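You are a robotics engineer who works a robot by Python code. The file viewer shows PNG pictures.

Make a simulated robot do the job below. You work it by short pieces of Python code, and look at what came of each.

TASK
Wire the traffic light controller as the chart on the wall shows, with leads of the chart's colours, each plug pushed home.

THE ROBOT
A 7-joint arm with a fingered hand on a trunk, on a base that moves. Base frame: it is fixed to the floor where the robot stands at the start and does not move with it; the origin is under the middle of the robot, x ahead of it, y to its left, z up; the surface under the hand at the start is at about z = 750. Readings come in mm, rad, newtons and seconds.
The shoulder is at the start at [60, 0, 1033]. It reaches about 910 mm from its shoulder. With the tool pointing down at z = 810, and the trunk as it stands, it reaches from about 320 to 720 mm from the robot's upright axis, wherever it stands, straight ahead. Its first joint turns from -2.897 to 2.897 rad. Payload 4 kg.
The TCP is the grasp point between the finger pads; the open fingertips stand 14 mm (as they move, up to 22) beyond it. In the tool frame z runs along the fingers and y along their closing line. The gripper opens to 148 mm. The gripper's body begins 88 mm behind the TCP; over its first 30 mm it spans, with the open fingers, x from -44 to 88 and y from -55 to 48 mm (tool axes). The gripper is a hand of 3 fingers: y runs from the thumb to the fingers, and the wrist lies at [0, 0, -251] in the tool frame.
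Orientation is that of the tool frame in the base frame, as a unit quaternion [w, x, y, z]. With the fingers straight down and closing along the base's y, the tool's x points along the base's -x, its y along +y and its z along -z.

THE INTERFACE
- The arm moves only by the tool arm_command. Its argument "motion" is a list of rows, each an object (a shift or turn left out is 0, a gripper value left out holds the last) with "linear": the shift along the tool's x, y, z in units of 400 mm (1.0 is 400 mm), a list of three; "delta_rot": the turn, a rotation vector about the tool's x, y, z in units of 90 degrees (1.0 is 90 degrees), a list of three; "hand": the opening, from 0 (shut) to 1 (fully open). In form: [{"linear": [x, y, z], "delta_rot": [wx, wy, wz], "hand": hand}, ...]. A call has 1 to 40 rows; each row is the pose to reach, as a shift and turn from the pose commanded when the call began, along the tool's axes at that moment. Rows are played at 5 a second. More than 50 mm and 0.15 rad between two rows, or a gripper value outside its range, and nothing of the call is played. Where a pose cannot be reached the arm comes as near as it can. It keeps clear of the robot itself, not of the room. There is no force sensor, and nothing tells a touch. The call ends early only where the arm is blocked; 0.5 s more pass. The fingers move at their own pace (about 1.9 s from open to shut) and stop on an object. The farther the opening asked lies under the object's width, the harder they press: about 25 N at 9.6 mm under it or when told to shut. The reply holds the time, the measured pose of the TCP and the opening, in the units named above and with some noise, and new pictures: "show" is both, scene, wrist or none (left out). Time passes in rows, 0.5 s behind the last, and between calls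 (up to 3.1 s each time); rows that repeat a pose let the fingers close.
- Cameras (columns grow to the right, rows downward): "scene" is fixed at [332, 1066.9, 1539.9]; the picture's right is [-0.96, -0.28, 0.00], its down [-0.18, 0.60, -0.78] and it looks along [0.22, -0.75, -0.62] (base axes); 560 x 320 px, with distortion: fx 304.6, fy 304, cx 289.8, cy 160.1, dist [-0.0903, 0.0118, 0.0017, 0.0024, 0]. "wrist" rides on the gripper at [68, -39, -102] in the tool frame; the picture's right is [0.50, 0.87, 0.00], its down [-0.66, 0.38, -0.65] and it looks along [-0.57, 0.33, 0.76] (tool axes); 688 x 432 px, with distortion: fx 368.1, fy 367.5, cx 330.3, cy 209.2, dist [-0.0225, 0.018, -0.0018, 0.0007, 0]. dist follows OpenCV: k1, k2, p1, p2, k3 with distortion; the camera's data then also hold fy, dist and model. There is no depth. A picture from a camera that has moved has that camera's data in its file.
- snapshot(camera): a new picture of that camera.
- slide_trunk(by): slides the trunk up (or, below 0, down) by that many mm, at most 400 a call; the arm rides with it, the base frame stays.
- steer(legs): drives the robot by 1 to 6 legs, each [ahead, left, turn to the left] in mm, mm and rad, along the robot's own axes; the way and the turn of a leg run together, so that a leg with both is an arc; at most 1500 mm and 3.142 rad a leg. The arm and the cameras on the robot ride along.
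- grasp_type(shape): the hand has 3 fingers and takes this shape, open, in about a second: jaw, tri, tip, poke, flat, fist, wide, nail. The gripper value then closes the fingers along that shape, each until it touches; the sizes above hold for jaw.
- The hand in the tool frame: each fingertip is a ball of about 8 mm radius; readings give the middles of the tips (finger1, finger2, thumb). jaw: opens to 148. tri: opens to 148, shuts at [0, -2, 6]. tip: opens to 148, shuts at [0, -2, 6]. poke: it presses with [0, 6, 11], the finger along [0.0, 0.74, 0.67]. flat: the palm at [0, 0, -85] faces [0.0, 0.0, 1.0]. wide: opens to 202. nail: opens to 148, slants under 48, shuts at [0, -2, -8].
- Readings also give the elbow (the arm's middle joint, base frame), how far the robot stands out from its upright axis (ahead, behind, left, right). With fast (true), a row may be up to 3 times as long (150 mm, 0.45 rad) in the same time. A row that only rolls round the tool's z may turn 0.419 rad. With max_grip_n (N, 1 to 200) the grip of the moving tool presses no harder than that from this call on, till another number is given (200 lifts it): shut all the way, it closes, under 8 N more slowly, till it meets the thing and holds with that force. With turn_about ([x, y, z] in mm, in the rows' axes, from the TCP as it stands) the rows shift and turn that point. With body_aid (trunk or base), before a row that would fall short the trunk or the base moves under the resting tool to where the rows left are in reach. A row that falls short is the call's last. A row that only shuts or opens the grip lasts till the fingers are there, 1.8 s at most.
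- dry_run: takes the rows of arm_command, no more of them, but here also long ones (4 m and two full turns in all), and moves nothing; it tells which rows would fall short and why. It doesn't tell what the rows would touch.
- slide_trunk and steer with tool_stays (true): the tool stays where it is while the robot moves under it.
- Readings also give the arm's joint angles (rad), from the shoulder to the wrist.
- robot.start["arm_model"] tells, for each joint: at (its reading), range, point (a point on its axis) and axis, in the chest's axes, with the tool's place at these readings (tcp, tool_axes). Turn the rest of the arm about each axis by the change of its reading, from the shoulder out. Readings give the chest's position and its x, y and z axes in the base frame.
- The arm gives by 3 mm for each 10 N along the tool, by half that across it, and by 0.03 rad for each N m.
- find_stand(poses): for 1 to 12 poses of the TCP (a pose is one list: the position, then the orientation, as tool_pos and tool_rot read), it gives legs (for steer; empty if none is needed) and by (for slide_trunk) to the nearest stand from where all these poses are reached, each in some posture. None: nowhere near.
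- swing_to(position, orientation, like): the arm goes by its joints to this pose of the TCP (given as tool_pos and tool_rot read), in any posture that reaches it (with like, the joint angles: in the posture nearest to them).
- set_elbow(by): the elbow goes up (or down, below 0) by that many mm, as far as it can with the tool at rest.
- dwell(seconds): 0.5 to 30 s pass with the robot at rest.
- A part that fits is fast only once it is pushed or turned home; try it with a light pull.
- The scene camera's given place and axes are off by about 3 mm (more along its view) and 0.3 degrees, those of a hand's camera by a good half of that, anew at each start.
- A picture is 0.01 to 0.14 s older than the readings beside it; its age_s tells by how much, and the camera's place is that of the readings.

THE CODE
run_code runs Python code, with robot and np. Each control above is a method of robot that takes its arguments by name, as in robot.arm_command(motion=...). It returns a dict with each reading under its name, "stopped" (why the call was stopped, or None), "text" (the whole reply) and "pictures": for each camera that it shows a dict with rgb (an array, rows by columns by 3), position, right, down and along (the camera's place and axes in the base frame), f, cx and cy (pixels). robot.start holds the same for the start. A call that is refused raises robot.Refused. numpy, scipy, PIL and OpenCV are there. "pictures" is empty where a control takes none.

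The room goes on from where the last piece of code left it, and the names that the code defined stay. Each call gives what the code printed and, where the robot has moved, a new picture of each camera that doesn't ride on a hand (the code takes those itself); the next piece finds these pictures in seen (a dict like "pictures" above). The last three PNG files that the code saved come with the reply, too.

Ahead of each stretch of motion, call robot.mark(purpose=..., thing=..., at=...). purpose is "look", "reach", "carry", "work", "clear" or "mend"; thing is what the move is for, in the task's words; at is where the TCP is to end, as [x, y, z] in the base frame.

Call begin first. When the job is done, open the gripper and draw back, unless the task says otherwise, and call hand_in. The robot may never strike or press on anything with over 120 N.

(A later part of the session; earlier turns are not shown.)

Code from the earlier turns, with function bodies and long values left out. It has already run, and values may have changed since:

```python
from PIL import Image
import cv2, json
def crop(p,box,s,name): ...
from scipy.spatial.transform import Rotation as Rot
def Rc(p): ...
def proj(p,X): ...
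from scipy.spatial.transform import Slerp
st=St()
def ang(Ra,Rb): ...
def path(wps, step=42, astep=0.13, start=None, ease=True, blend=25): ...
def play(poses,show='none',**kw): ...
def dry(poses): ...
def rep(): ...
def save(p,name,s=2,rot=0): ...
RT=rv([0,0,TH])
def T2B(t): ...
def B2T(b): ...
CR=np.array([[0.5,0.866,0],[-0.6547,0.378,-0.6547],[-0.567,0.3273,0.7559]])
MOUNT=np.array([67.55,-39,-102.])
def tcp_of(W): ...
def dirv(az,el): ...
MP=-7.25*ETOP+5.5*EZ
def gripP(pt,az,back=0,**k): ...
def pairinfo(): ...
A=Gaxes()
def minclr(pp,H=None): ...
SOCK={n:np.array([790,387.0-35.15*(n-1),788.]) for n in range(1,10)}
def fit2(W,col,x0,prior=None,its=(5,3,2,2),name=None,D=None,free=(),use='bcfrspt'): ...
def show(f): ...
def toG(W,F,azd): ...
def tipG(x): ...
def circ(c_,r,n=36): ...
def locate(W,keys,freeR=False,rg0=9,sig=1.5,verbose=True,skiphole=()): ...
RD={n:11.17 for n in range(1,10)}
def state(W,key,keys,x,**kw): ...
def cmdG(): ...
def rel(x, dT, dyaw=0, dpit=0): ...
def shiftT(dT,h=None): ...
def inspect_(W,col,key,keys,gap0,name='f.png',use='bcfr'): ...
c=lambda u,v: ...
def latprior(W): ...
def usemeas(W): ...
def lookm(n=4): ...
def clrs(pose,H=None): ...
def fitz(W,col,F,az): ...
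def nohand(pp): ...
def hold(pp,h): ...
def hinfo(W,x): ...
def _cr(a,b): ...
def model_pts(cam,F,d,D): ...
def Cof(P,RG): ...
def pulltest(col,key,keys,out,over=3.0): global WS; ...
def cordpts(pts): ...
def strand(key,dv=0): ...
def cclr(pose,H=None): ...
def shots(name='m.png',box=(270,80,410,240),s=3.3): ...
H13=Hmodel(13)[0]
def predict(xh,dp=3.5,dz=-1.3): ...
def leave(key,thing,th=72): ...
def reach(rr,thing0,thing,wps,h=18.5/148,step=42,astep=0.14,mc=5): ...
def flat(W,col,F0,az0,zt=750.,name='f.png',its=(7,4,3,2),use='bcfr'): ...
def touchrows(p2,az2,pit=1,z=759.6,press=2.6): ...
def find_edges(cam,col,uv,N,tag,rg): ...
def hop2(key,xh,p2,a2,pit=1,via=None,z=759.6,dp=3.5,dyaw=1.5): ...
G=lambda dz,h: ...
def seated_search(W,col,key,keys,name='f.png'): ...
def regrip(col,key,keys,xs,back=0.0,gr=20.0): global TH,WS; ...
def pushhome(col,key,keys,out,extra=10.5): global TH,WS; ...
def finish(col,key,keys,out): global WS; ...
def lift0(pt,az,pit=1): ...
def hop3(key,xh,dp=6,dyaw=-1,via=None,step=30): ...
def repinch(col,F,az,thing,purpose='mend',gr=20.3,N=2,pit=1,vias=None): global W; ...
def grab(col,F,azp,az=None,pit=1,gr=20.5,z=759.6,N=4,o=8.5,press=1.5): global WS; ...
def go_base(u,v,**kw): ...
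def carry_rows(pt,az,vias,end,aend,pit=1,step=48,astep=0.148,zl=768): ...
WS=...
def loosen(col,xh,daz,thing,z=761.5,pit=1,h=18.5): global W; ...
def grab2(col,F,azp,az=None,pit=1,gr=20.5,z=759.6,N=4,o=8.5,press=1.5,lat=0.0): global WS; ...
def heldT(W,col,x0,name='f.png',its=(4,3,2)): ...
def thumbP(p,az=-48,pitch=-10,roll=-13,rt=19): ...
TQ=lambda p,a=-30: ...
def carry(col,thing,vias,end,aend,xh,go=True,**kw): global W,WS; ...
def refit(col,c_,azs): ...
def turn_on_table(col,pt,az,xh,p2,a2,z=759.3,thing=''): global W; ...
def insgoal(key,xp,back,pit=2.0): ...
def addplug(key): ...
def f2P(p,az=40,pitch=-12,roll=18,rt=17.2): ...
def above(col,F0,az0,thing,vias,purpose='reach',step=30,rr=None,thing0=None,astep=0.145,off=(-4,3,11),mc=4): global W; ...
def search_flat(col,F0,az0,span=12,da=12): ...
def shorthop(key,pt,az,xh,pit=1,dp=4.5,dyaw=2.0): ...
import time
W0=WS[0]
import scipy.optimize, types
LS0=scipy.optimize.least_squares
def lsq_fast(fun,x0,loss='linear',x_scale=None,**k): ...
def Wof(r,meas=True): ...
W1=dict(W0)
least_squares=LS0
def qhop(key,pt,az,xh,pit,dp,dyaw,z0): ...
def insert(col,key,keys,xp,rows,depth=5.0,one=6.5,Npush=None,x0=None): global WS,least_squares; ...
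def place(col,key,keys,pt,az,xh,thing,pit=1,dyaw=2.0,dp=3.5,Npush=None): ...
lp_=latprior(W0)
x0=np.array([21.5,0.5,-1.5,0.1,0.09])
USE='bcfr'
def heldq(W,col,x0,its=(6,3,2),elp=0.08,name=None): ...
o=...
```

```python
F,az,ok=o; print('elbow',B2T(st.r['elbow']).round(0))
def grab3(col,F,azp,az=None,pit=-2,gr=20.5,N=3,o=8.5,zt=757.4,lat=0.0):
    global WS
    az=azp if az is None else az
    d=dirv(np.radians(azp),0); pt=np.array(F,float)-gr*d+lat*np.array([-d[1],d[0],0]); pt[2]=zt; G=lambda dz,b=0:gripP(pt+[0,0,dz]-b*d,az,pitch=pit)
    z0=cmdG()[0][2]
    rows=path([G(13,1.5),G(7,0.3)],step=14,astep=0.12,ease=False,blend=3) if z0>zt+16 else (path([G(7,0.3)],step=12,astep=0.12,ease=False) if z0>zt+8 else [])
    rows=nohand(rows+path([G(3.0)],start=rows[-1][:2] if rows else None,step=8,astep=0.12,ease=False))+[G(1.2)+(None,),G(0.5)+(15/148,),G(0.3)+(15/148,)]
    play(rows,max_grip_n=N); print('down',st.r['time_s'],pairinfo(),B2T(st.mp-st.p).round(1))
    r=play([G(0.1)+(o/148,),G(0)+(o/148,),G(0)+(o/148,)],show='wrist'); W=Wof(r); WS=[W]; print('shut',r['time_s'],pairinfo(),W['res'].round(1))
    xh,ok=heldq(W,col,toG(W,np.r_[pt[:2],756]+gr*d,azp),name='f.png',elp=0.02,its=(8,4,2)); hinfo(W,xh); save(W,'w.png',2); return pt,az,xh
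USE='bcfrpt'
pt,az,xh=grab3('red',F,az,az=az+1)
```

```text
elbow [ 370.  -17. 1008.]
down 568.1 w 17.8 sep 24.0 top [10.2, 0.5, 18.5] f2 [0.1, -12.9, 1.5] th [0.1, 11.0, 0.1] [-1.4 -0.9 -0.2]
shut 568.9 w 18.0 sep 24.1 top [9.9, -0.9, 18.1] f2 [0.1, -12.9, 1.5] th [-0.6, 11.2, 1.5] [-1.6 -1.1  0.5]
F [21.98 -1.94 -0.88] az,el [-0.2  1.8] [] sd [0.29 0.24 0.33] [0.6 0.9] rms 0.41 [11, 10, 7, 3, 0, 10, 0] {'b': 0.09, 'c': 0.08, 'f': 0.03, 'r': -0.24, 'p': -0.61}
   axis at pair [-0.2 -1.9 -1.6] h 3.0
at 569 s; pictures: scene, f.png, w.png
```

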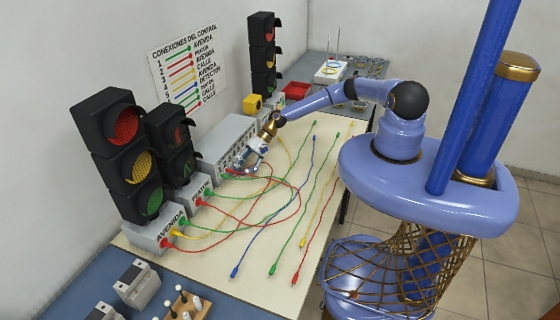

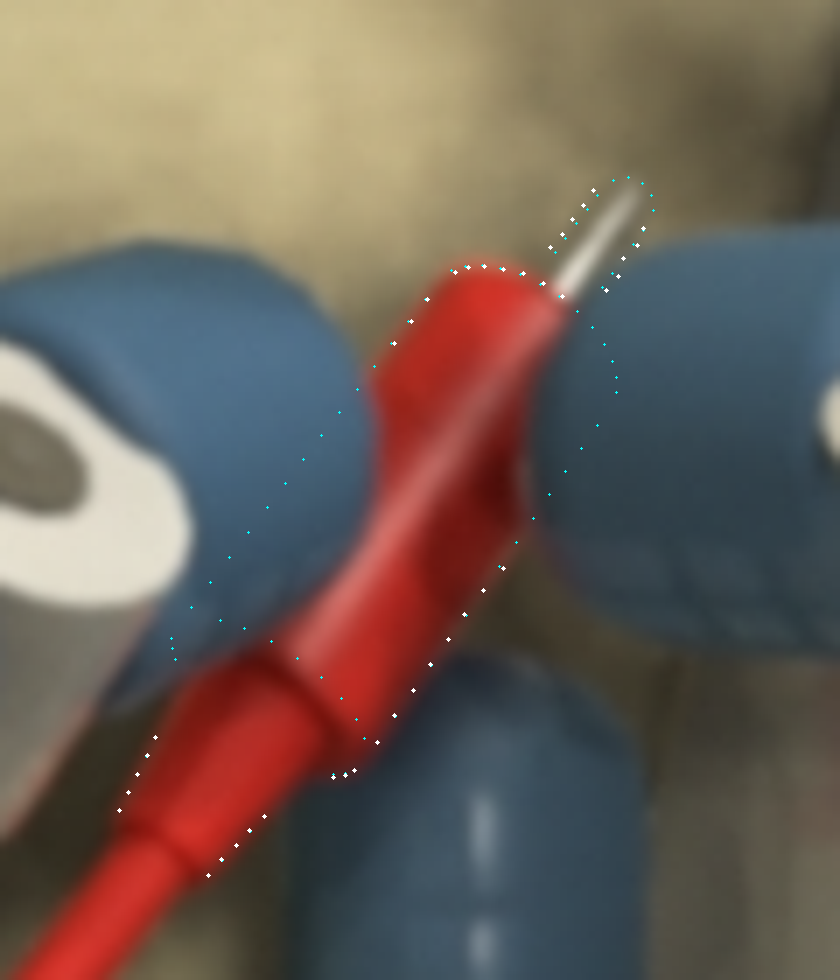

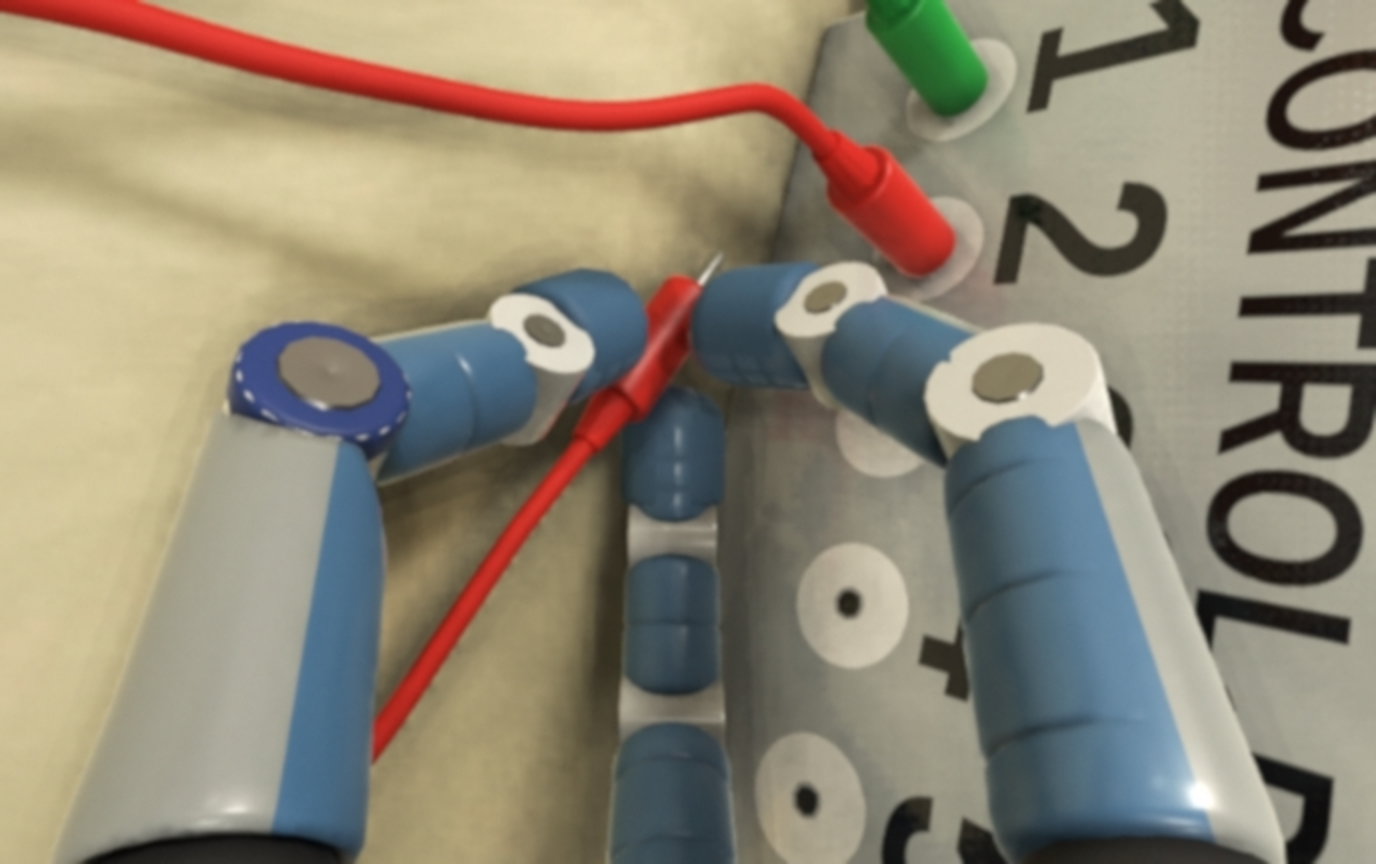

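```python
q=gripP(pt+[0,0,1.4],az,pitch=-2); r=play([q+(None,)]*2,show='wrist'); W=Wof(r); print(r['time_s'],pairinfo(),W['res'].round(1))
xh,ok=heldq(W,'red',xh,name='f.png',elp=0.02,its=(4,3,2)); hinfo(W,xh); save(W,'w.png',2)
def rtop():
    t=np.array(st.r['fingertips']); return np.hypot(t[:,0],t[:,1]).round(1)
print(rtop())
```

```text
569.5 w 18.1 sep 24.7 top [9.9, -0.9, 18.1] f2 [0.1, -12.9, 1.5] th [-0.0, 11.7, 0.5] [-0.8 -0.8 -0.6]
F [21.93 -1.5  -1.29] az,el [0.4 1.7] [] sd [0.3  0.25 0.34] [0.6 0.9] rms 0.35 [11, 10, 8, 3, 0, 7, 0] {'b': 0.07, 'c': 0.06, 'f': 0.04, 'r': -0.24, 'p': -0.41}
   axis at pair [ 0.1 -1.6 -1.9] h 2.9
[13.3 14.2 13.6]
at 570 s; pictures: scene, f.png, w.png
```

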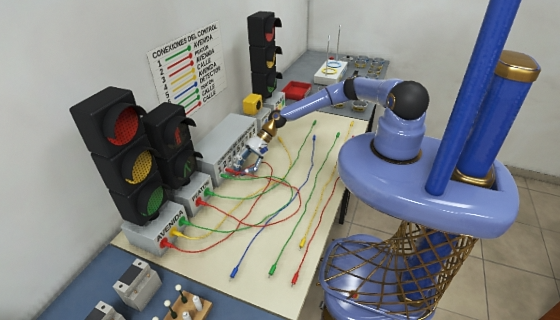

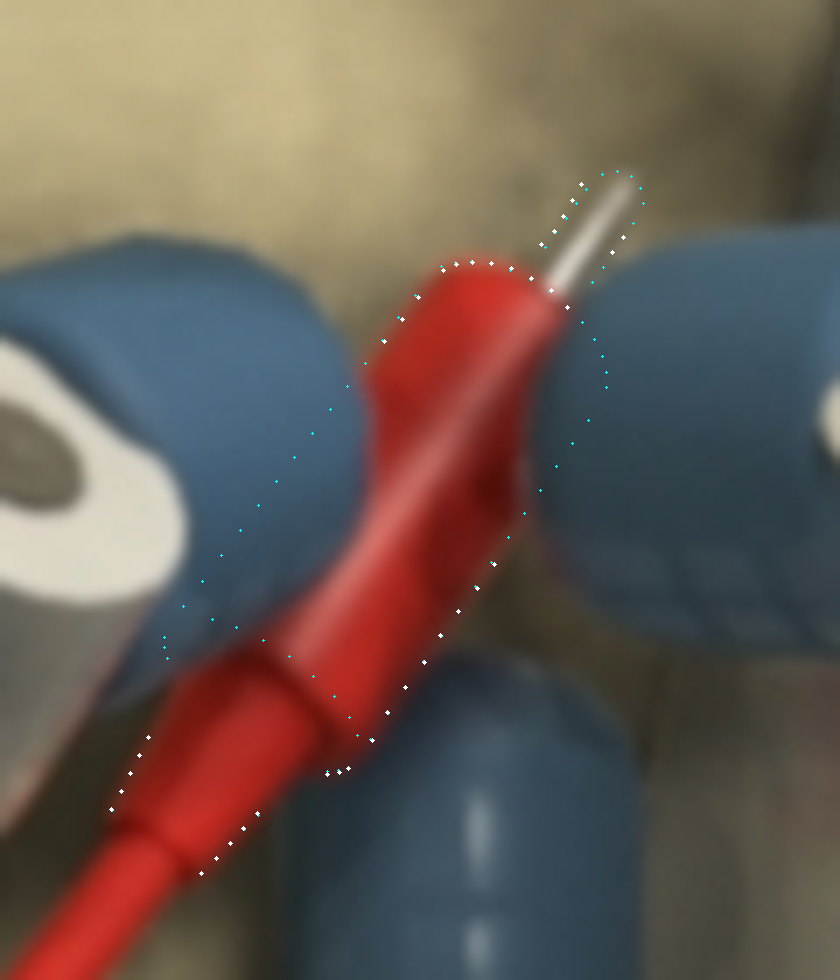

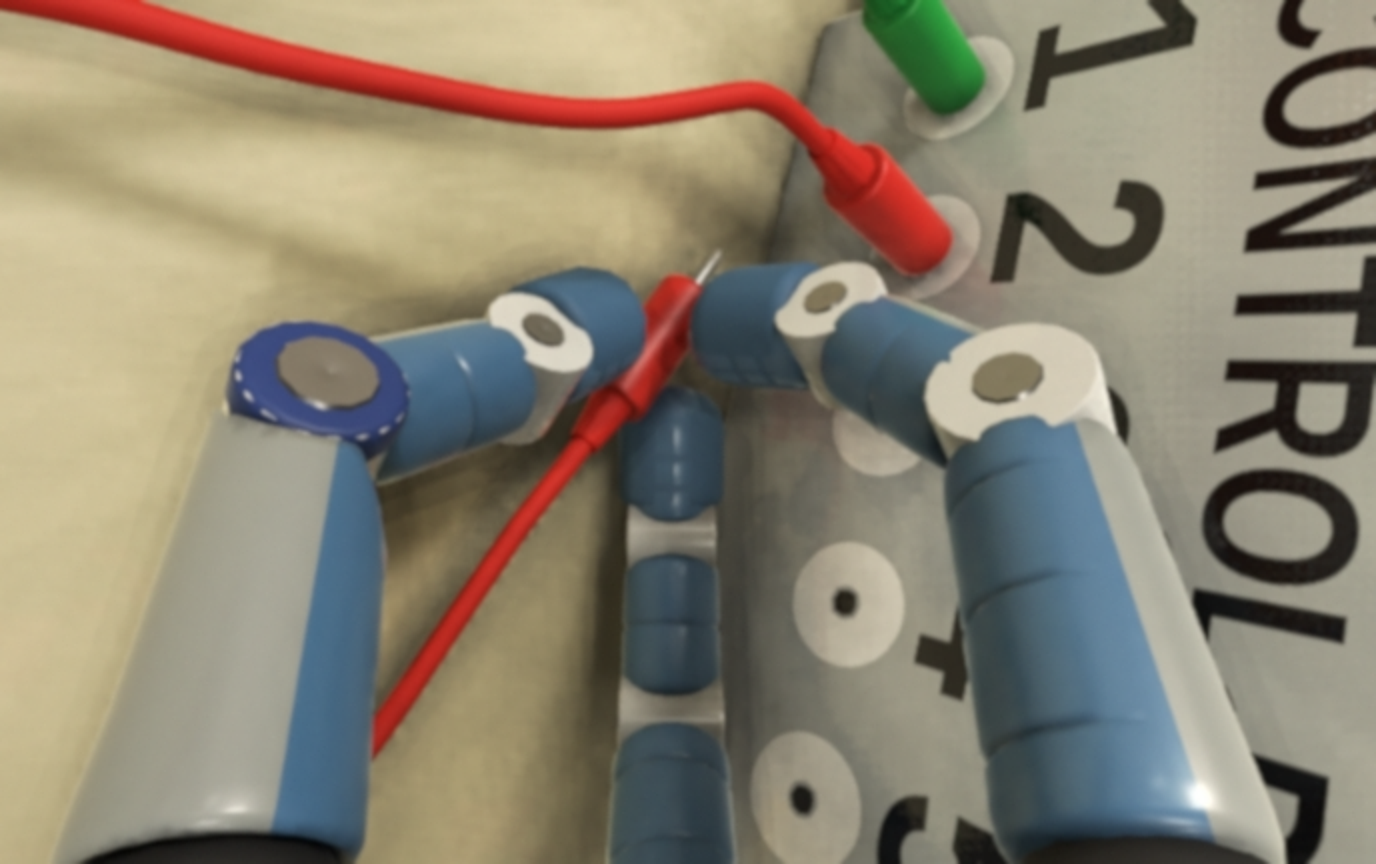

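```python
r=play([q+(None,)]*2,show='wrist',max_grip_n=6); W=Wof(r); print(r['time_s'],pairinfo(),W['res'].round(1))
xh,ok=heldq(W,'red',xh,name='f.png',elp=0.02,its=(4,3,2)); hinfo(W,xh); save(W,'w.png',2); print(rtop())
```

```text
570.0 w 18.1 sep 24.7 top [9.9, -0.9, 18.1] f2 [0.1, -12.9, 1.5] th [-0.0, 11.7, 0.5] [-0.8 -0.8 -0.6]
F [22.   -1.57 -1.37] az,el [0.3 1.8] [] sd [0.31 0.26 0.36] [0.6 0.9] rms 0.37 [11, 10, 8, 3, 0, 7, 0] {'b': 0.09, 'c': 0.1, 'f': 0.01, 'r': -0.36, 'p': -0.5}
   axis at pair [ 0.1 -1.7 -2.1] h 3.0
[13.3 14.2 13.6]
at 570 s; pictures: scene, f.png, w.png
```

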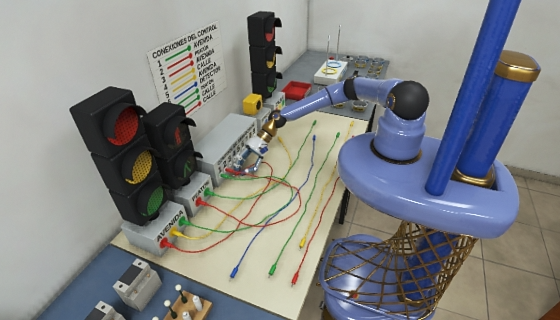

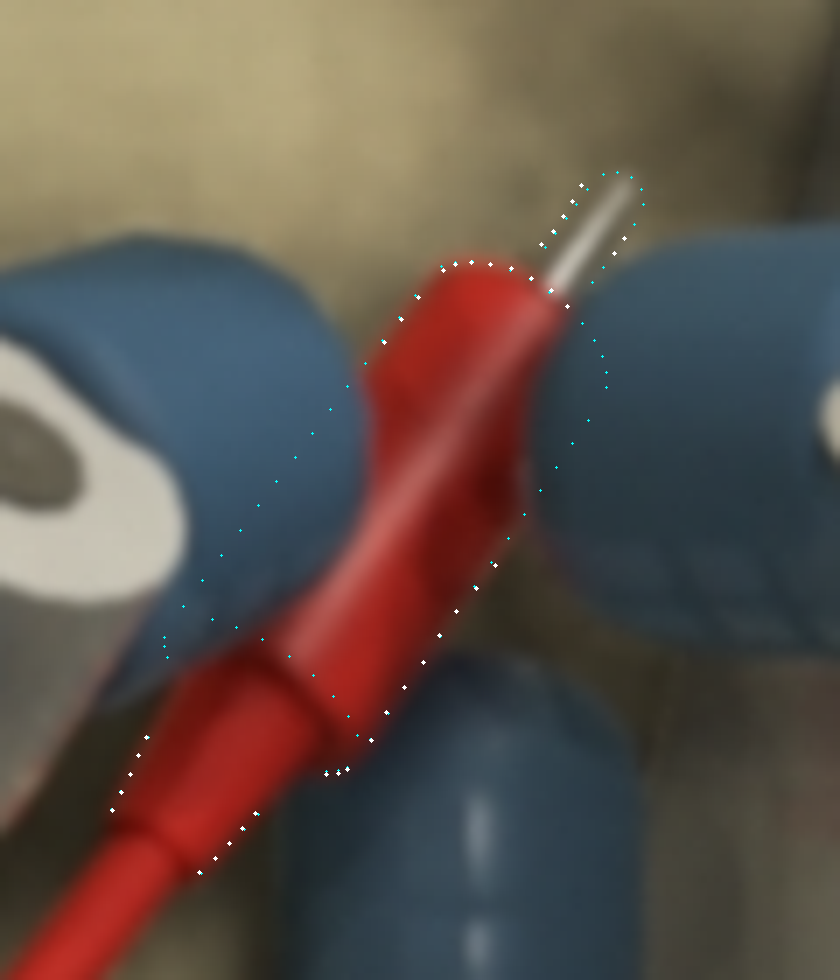

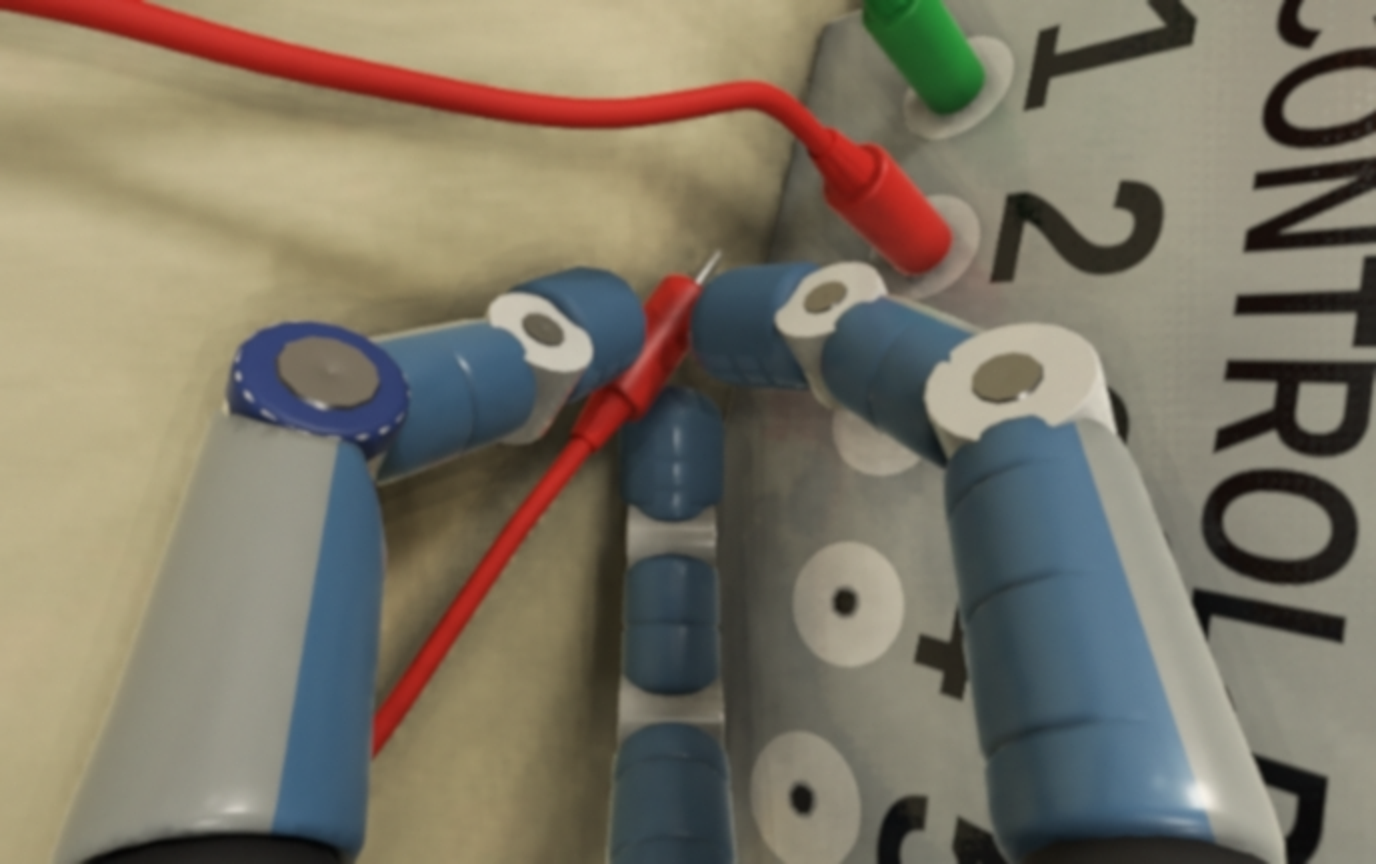

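```python
def turn_on_table(col,pt,az,xh,p2,a2,pit=1,thing='',**kw):
    global W
    z=cmdG()[0][2]; p2=np.array([p2[0],p2[1],z]); rows=path([gripP(p2,a2,pitch=pit)],step=14,astep=0.146,ease=False)
    print(len(rows),minclr(rows,H13)); robot.mark(purpose='carry',thing=thing,at=rows[-1][0].round(0).tolist())
    r=play(nohand(rows),show='wrist',**kw); W=Wof(r); print(r['time_s'],pairinfo(),W['res'].round(1),rtop()); save(W,'w.png',2)
    x0=xh.copy(); x0[3]+=0.05; x0[1]+=1; x,ok=heldq(W,col,x0,its=(7,4,2),name='f.png',elp=0.03); hinfo(W,x); return p2,a2,x
USE='bcfr'
res=turn_on_table('red',pt,az,xh,(750,303),27,pit=-2,thing='red lead, plug to terminal 3',max_grip_n=3); rep()
```

```text
5 17.2
571.6 w 16.9 sep 25.6 top [9.5, -1.1, 16.7] f2 [0.1, -12.9, 1.5] th [-0.0, 12.7, 1.0] [0.7 0.7 0.3] [12.  14.2 14.2]
F [22.48  0.47 -1.03] az,el [4.6 2.8] [] sd [0.31 0.24 0.37] [0.9 1.3] rms 0.22 [10, 10, 8, 3, 0, 0, 0] {'b': -0.1, 'c': -0.04, 'f': -0.01, 'r': 0.11}
   axis at pair [ 0.1 -1.3 -2.1] h 3.4
t 571.6 pos [773.1, 238.3, 767.6] err [ 0.1  0.5 -0.3] rerr [-0.002  0.004 -0.002] w 16.9 tips [[9.8, 6.9, 4.0], [-11.6, 8.2, 4.8], [0.8, -14.2, 4.9]] q [0.672, 1.34, 0.595, 1.972, -0.417, -0.642, 0.307] base [171.9, 236.0, -0.092]
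at 572 s; pictures: scene, w.png, f.png
```

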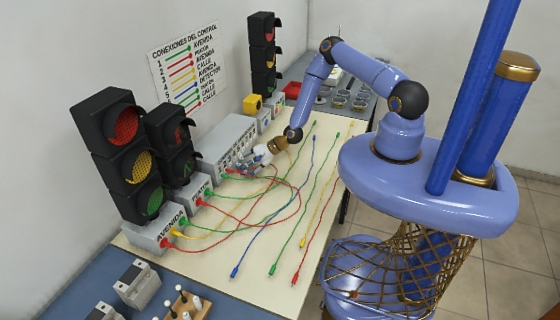

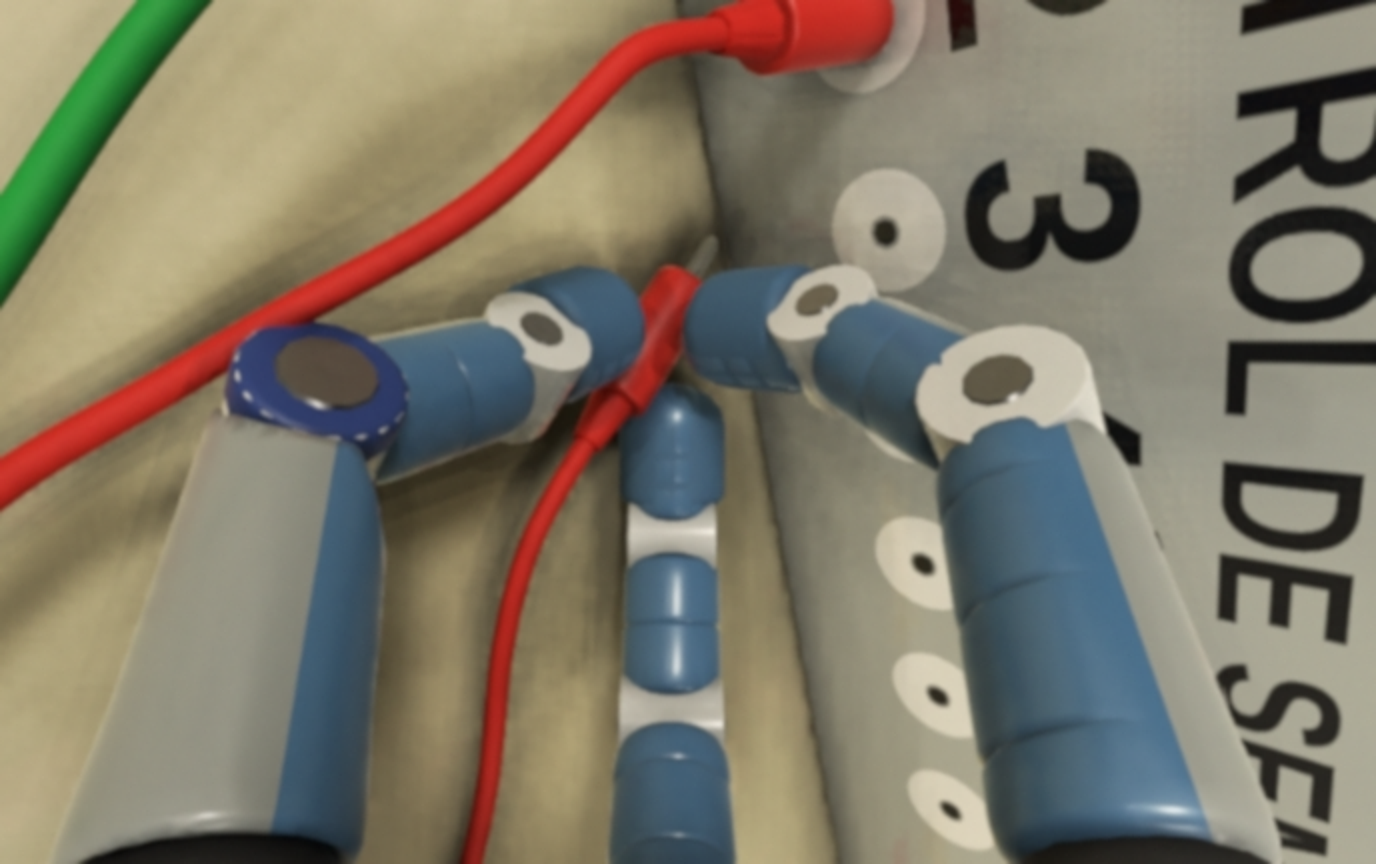

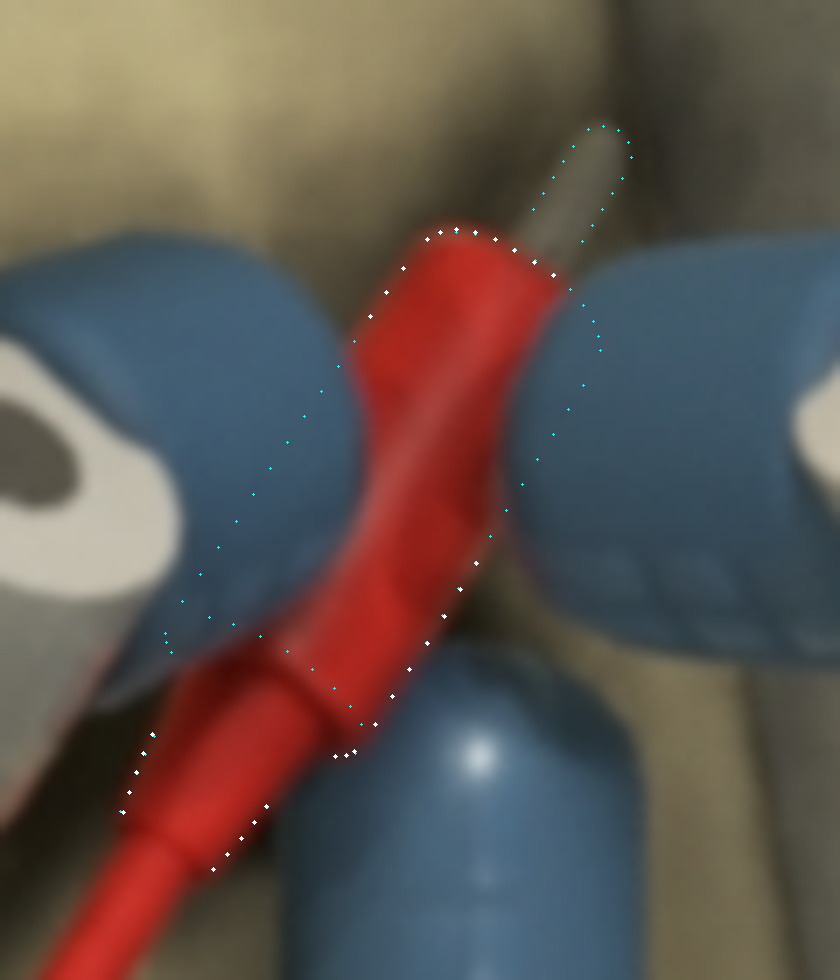

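```python
pt,az,xh=res; PYAW=5
out=place('red',3,[3],pt,az,xh,'red lead, plug to terminal 3',pit=-2,dyaw=3,dp=3.5)
```

```text
5 clr 12.0 turn 29.8 every row is in reach

573.1 w 16.0 sep 24.6 top [10.1, -0.2, 17.4] f2 [0.8, -12.7, 1.3] th [-0.1, 11.9, 1.2]
F [23.8   0.76 -2.38] az,el [6.7 2. ] [] sd [0.27 0.22 0.34] [0.9 1.3] rms 0.18 [10, 10, 10, 3, 0, 0, 0] {'b': 0.08, 'c': 0.18, 'f': -0.0, 'r': -0.26}
   axis at pair [ 0.4 -2.  -3.2] h 4.5
holes [3] rings {3: 36} shift [-0.85  1.31 -0.21] rot [ 1.4 -0.6  1. ] [] rms 0.64
tip rel socket [-5.68 -0.62 -3.48] plug yaw,pitch [ 4.3 -3.1]
drift [ 0.2 -0.5]
574.4 w 16.1 sep 23.9 top [10.1, -0.2, 17.4] f2 [0.2, -12.0, 1.2] th [-0.1, 11.9, 1.2]
start 26.3 (10, 10, 12)
holes [] rings {3: 19} shift [ 0.6   0.84 -1.32] rot [ 1.7 -1.2  0.1] [] rms 0.27
F [21.41  0.62 -3.35] az,el [7.9 6.9] [] sd [0.4  0.21 0.25] [1.1 1.5] rms 0.3 [11, 10, 9, 3, 0, 0, 0] {'b': 0.08, 'c': 0.25, 'f': 0.0, 'r': -0.6}
GAP 11.00 yaw,pitch [5.4 1.7] pair mid - axis [0.  2.3 7.2] pair rel socket [-31.9  -0.9   6.2]
lag [-0.59  0.13 -1.24]
at 575 s; pictures: scene, m.png, w.png, f.png
```

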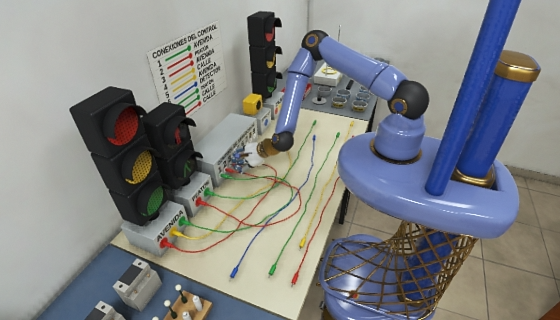

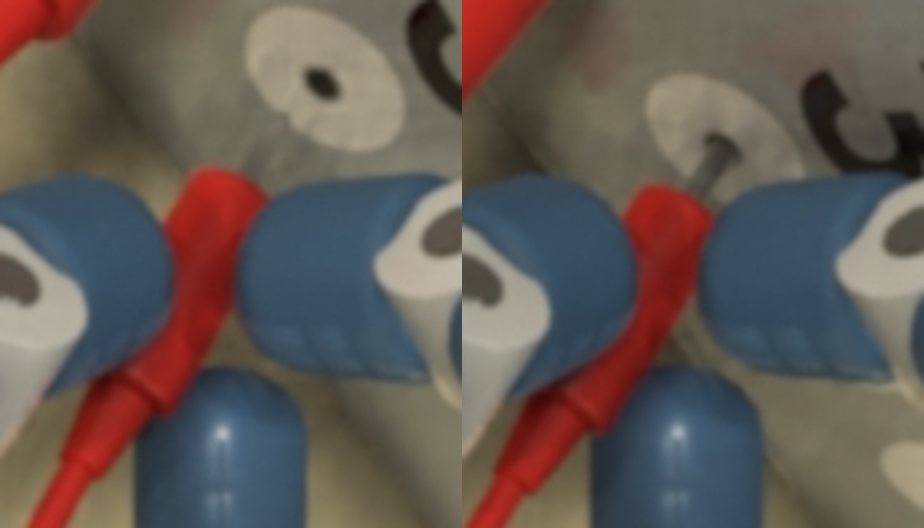

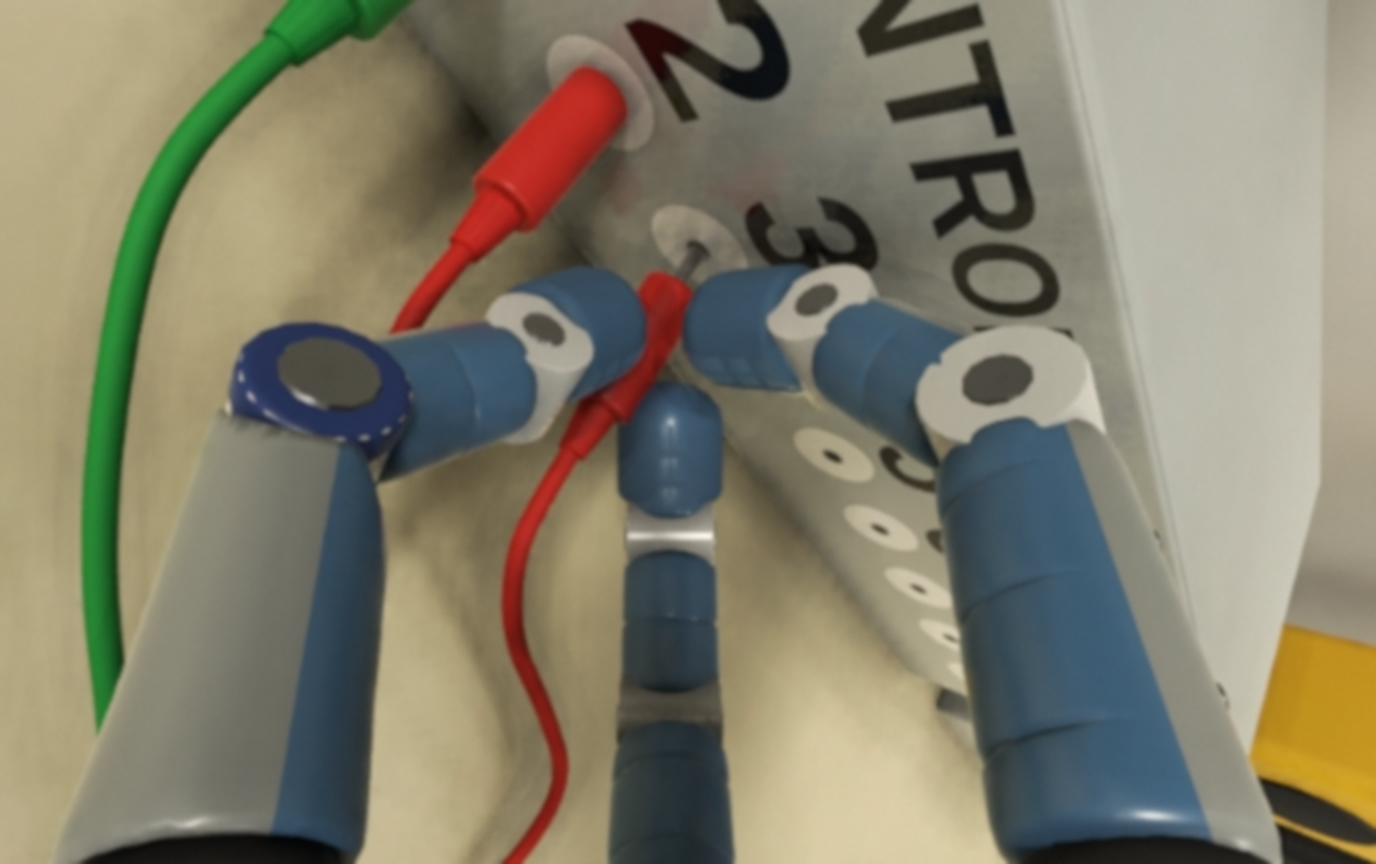

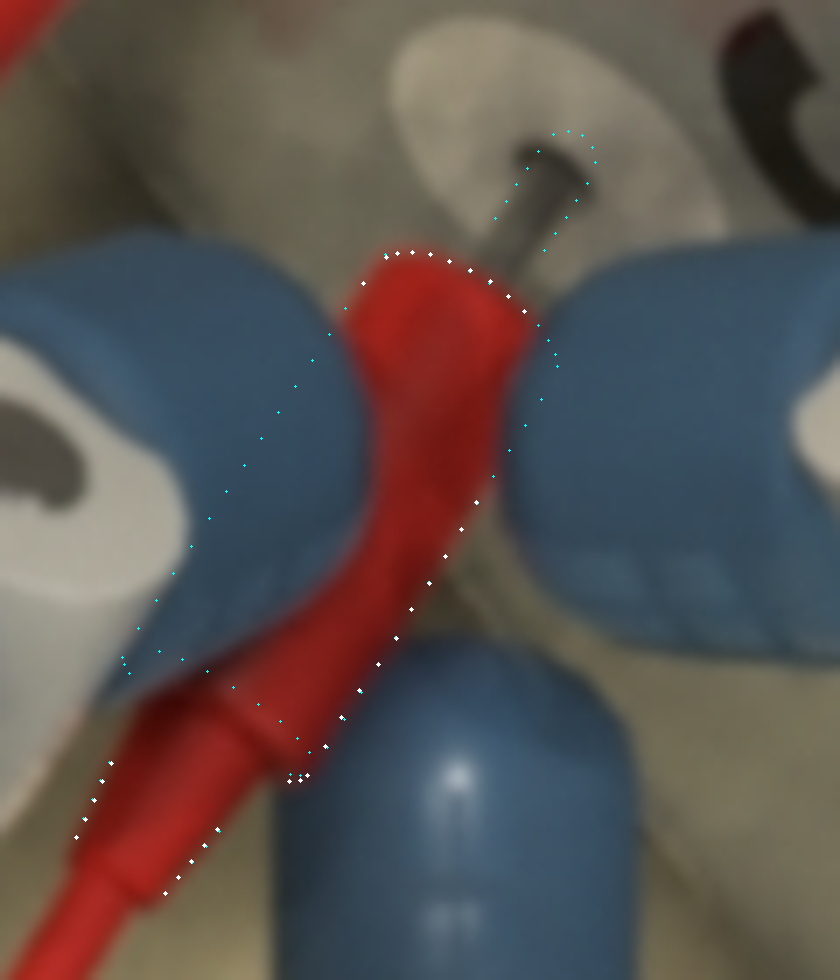

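```python
YB=3
robot.mark(purpose='work',thing='red plug in terminal 3: push home',at=T2B(SOCK[3]-[20,0,0]).round(0).tolist())
out=regrip('red',3,[3,5,6],out[0]); shots(); save(WS[-1],'w.png',2)
```

```text
575.5 w 21.1 sep 33.4 top [15.1, -0.0, 21.1] f2 [-1.1, -16.9, -1.6] th [-1.1, 16.4, -2.1]
holes [5, 6] rings {3: 18, 5: 36, 6: 36} shift [ 0.26  1.09 -1.32] rot [ 0.4 -2.4  0.8] [] rms 0.37
F [20.99 -0.25 -4.14] az,el [11.2  9.1] [] sd [0.19 0.11 0.15] [0.6 0.8] rms 0.27 [22, 10, 13, 6, 0, 0, 0] {'b': 0.06, 'c': 0.39, 'f': 0.02, 'r': -0.26}
GAP 11.47 yaw,pitch [8.7 4.1] pair mid - axis [0.  4.4 5.9] pair rel socket [-33.2  -1.    3.4]
off [-0.53  0.3  -1.07]
578.6 w 7.9 sep 20.0 top [10.3, 0.1, 15.4] f2 [1.5, -10.0, 1.2] th [0.6, 9.9, 2.1]
holes [5, 6] rings {3: 10, 5: 36, 6: 22} shift [-0.41  0.77 -1.6 ] rot [ 0.4  1.4 -0.2] [] rms 0.26
F [22.42  0.13  1.05] az,el [  0.9 -15.6] [] sd [0.62 0.33 0.54] [1.3 1.3] rms 0.28 [6, 10, 7, 3, 0, 0, 0] {'b': -0.12, 'c': -0.25, 'f': -0.14, 'r': -0.41}
GAP 13.51 yaw,pitch [9.2 4.4] pair mid - axis [-0.   0.2 -5.4] pair rel socket [-33.6  -5.2  -7.6]
C rel socket [-31.76  -4.92  -2.62] lag [-1.12  0.06  0.12]
at 579 s; pictures: scene, f.png, m.png, w.png
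```

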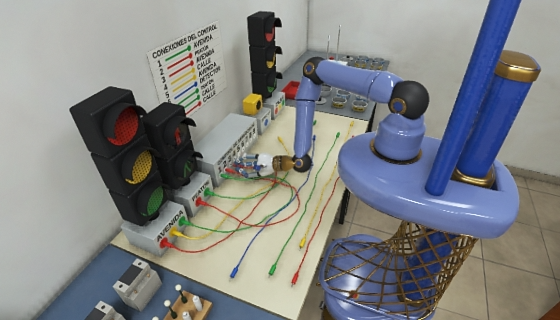

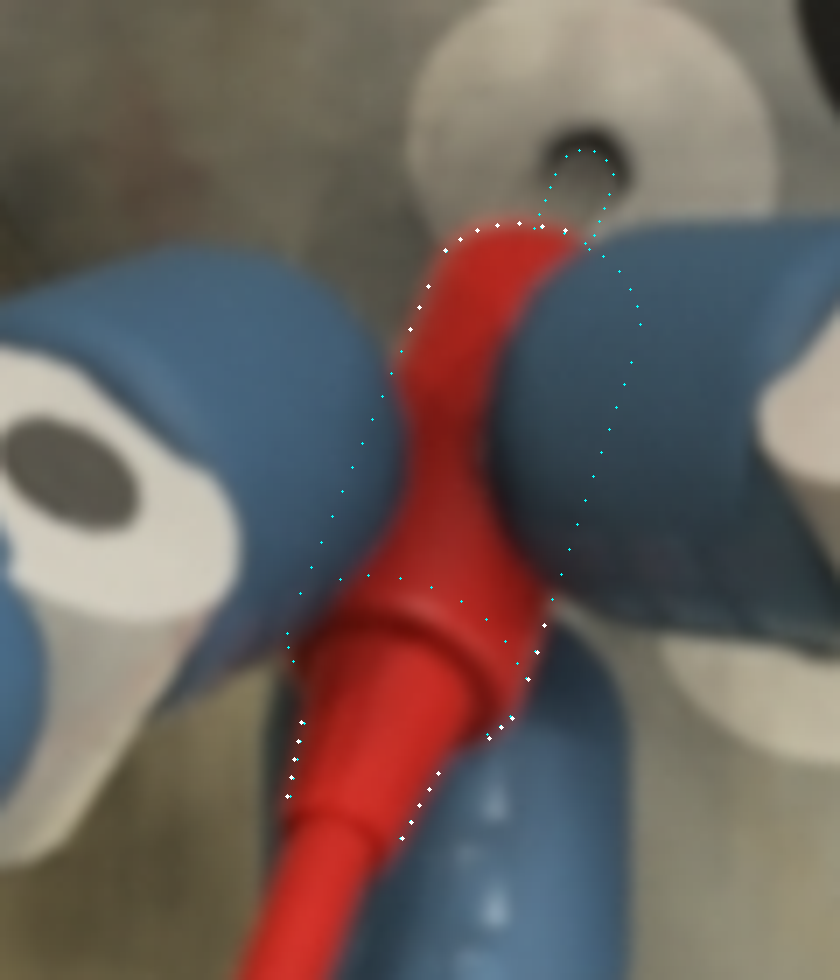

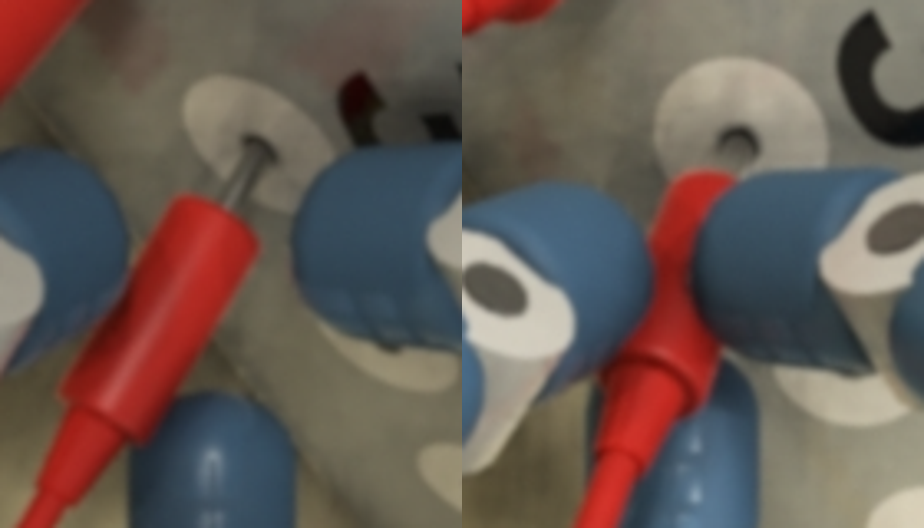

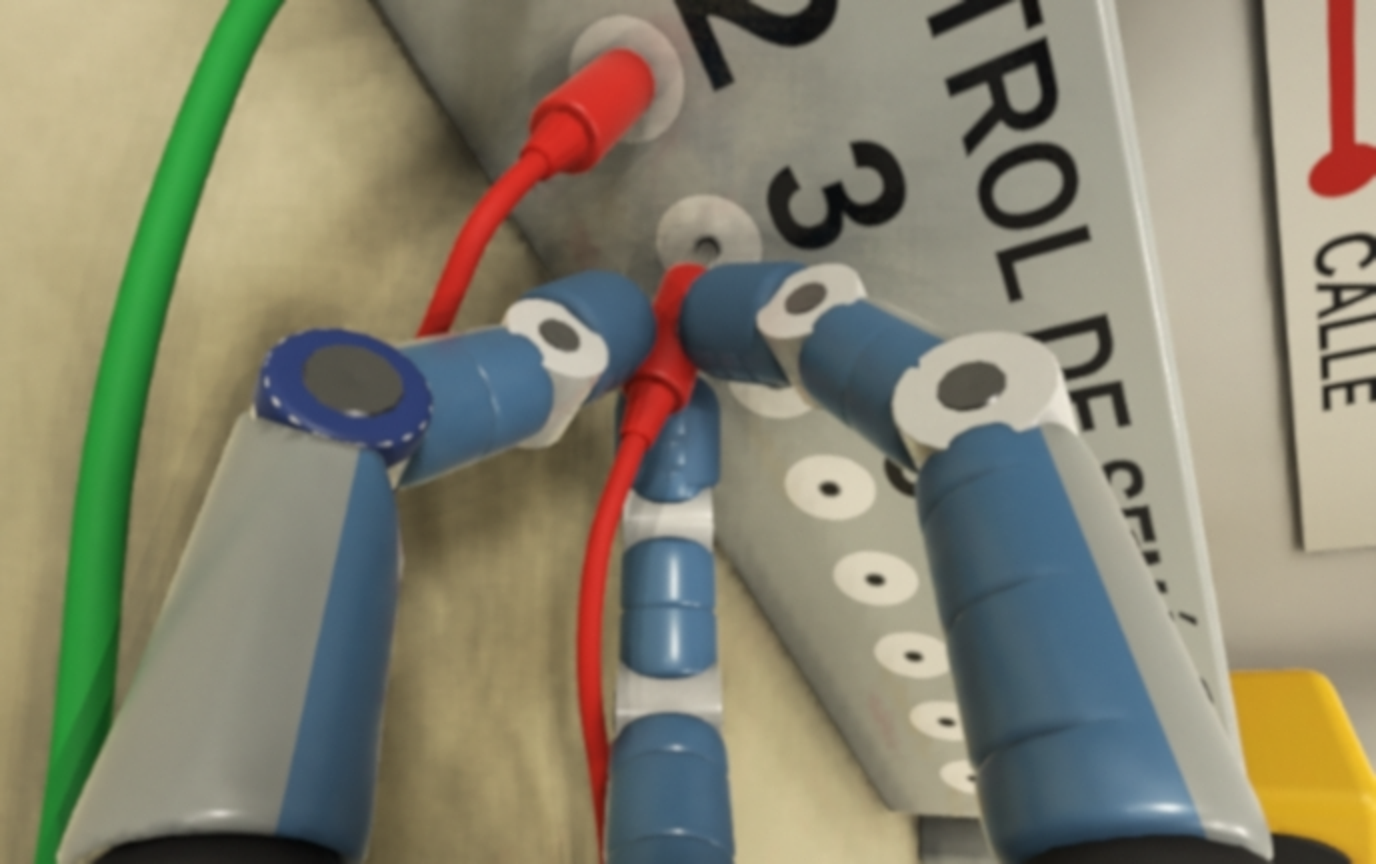

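```python
out=(out[0],min(out[1],12.0))+tuple(out[2:]); out=finish('red',3,[3,5,6],out)
```

```text
580.2 w 8.6 sep 19.6 top [9.9, 0.8, 15.3] f2 [-0.2, -9.8, 1.1] th [0.4, 9.7, 1.0]
holes [5, 6] rings {5: 36, 6: 22} shift [-0.55  0.52 -0.45] rot [-0.1  0.1 -0.7] [] rms 0.31
holes [5, 6] rings {5: 36, 6: 22} shift [-0.55  0.52 -0.45] rot [-0.1  0.1 -0.7] [] rms 0.31
F [21.56 -1.52  0.6 ] az,el [ -1.8 -14.5] [] sd [0.29 0.14 0.22] [0.7 0.8] rms 0.26 [7, 10, 6, 4, 0, 0, 0] {'b': -0.26, 'c': -0.13, 'f': -0.12, 'r': -0.18}
GAP 1.04 yaw,pitch [1.6 2.7] pair mid - axis [-0.   0.8 -5.1] pair rel socket [-21.7   0.3  -5.8]
C rel socket [-18.94   0.51  -0.07] lag [-10.77   1.79   1.24]
t 580.2 pos [790.3, 250.6, 789.9] err [-9.9  2.9  1.5] rerr [ 0.001 -0.003  0.009] w 8.6 tips [[9.9, 4.8, 5.2], [-10.5, 5.3, 4.7], [-0.5, -11.5, 5.3]] q [0.422, 1.494, 0.541, 1.969, -0.204, -1.395, 0.428] base [171.8, 236.1, -0.092]
at 580 s; pictures: scene, f.png, m.png
```

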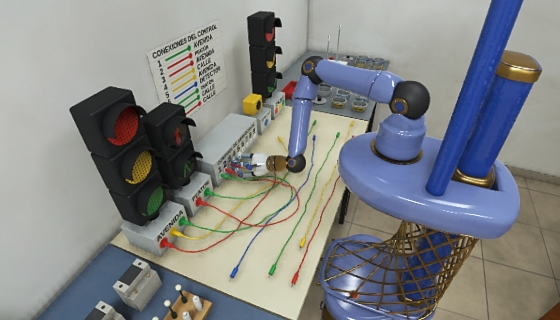

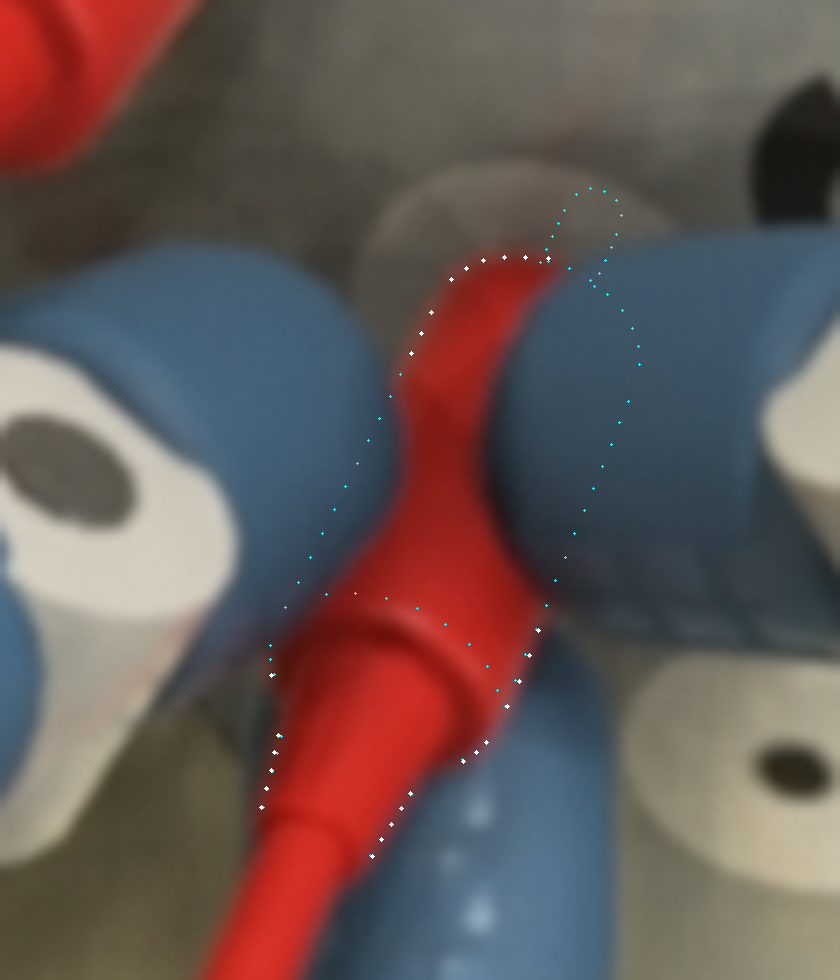

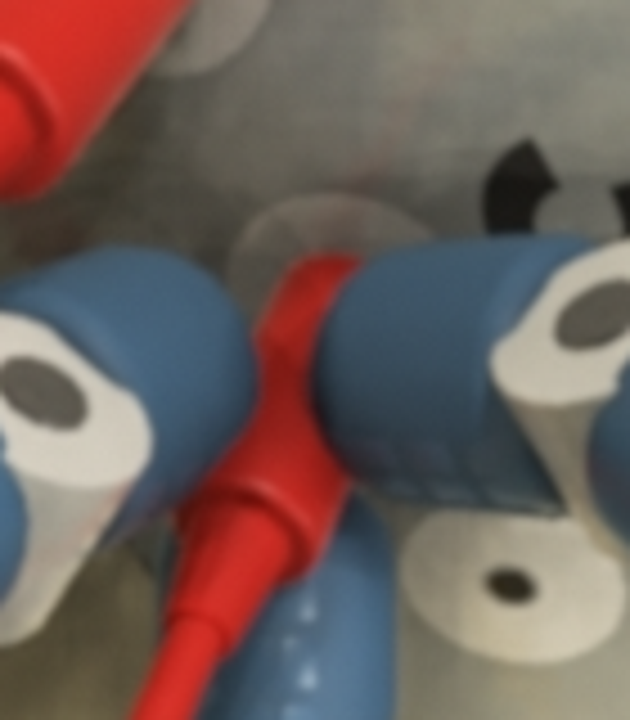

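```python
W=lookm(6); save(W,'w.png',2)
out=inspect_(W,'red',3,[3,4,5,6],0.5)
P,RG,c2=locate(W,[4,5,6]); 
def ringcheck(W,c2,key,name='f2.png'):
    uv=proj(c2,circ(SOCK[key],RD[key])); box=(290,100,400,200); sc=9; im=np.array(crop(W,box,sc,name)).astype(float); im=np.clip((im-40)*2.2,0,255).astype(np.uint8).copy()
    f=lambda q:tuple(np.round((q+.5-box[:2])*sc-.5).astype(int).tolist())
    for q in uv: cv2.circle(im,f(q),2,(255,255,0),-1)
    for g,c_ in ((0,(0,255,255)),(2,(255,0,255))):
        for q in proj(c2,circ(SOCK[key]-[g,0,0],6.0)): cv2.circle(im,f(q),1,c_,-1)
    Image.fromarray(im).save(name)
ringcheck(W,c2,3)
```

```text
holes [4, 5, 6] rings {5: 36, 6: 22} shift [-0.52  0.56 -0.38] rot [ 0.7 -0.4 -1.2] [] rms 0.32
holes [4, 5, 6] rings {5: 36, 6: 22} shift [-0.52  0.56 -0.38] rot [ 0.7 -0.4 -1.2] [] rms 0.32
F [21.61 -1.57  0.54] az,el [ -1.6 -14.3] [] sd [0.29 0.14 0.23] [0.8 0.8] rms 0.27 [7, 10, 6, 4, 0, 0, 0] {'b': -0.27, 'c': -0.13, 'f': -0.13, 'r': -0.2}
GAP 0.94 yaw,pitch [1.7 2.9] pair mid - axis [-0.   0.9 -5. ] pair rel socket [-21.7   0.3  -5.8]
C rel socket [-18.92   0.55   0.  ] lag [-10.74   1.84   1.31]
holes [4, 5, 6] rings {5: 36, 6: 22} shift [-0.52  0.56 -0.38] rot [ 0.7 -0.4 -1.2] [] rms 0.32
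at 580 s; pictures: w.png, f.png, f2.png
```

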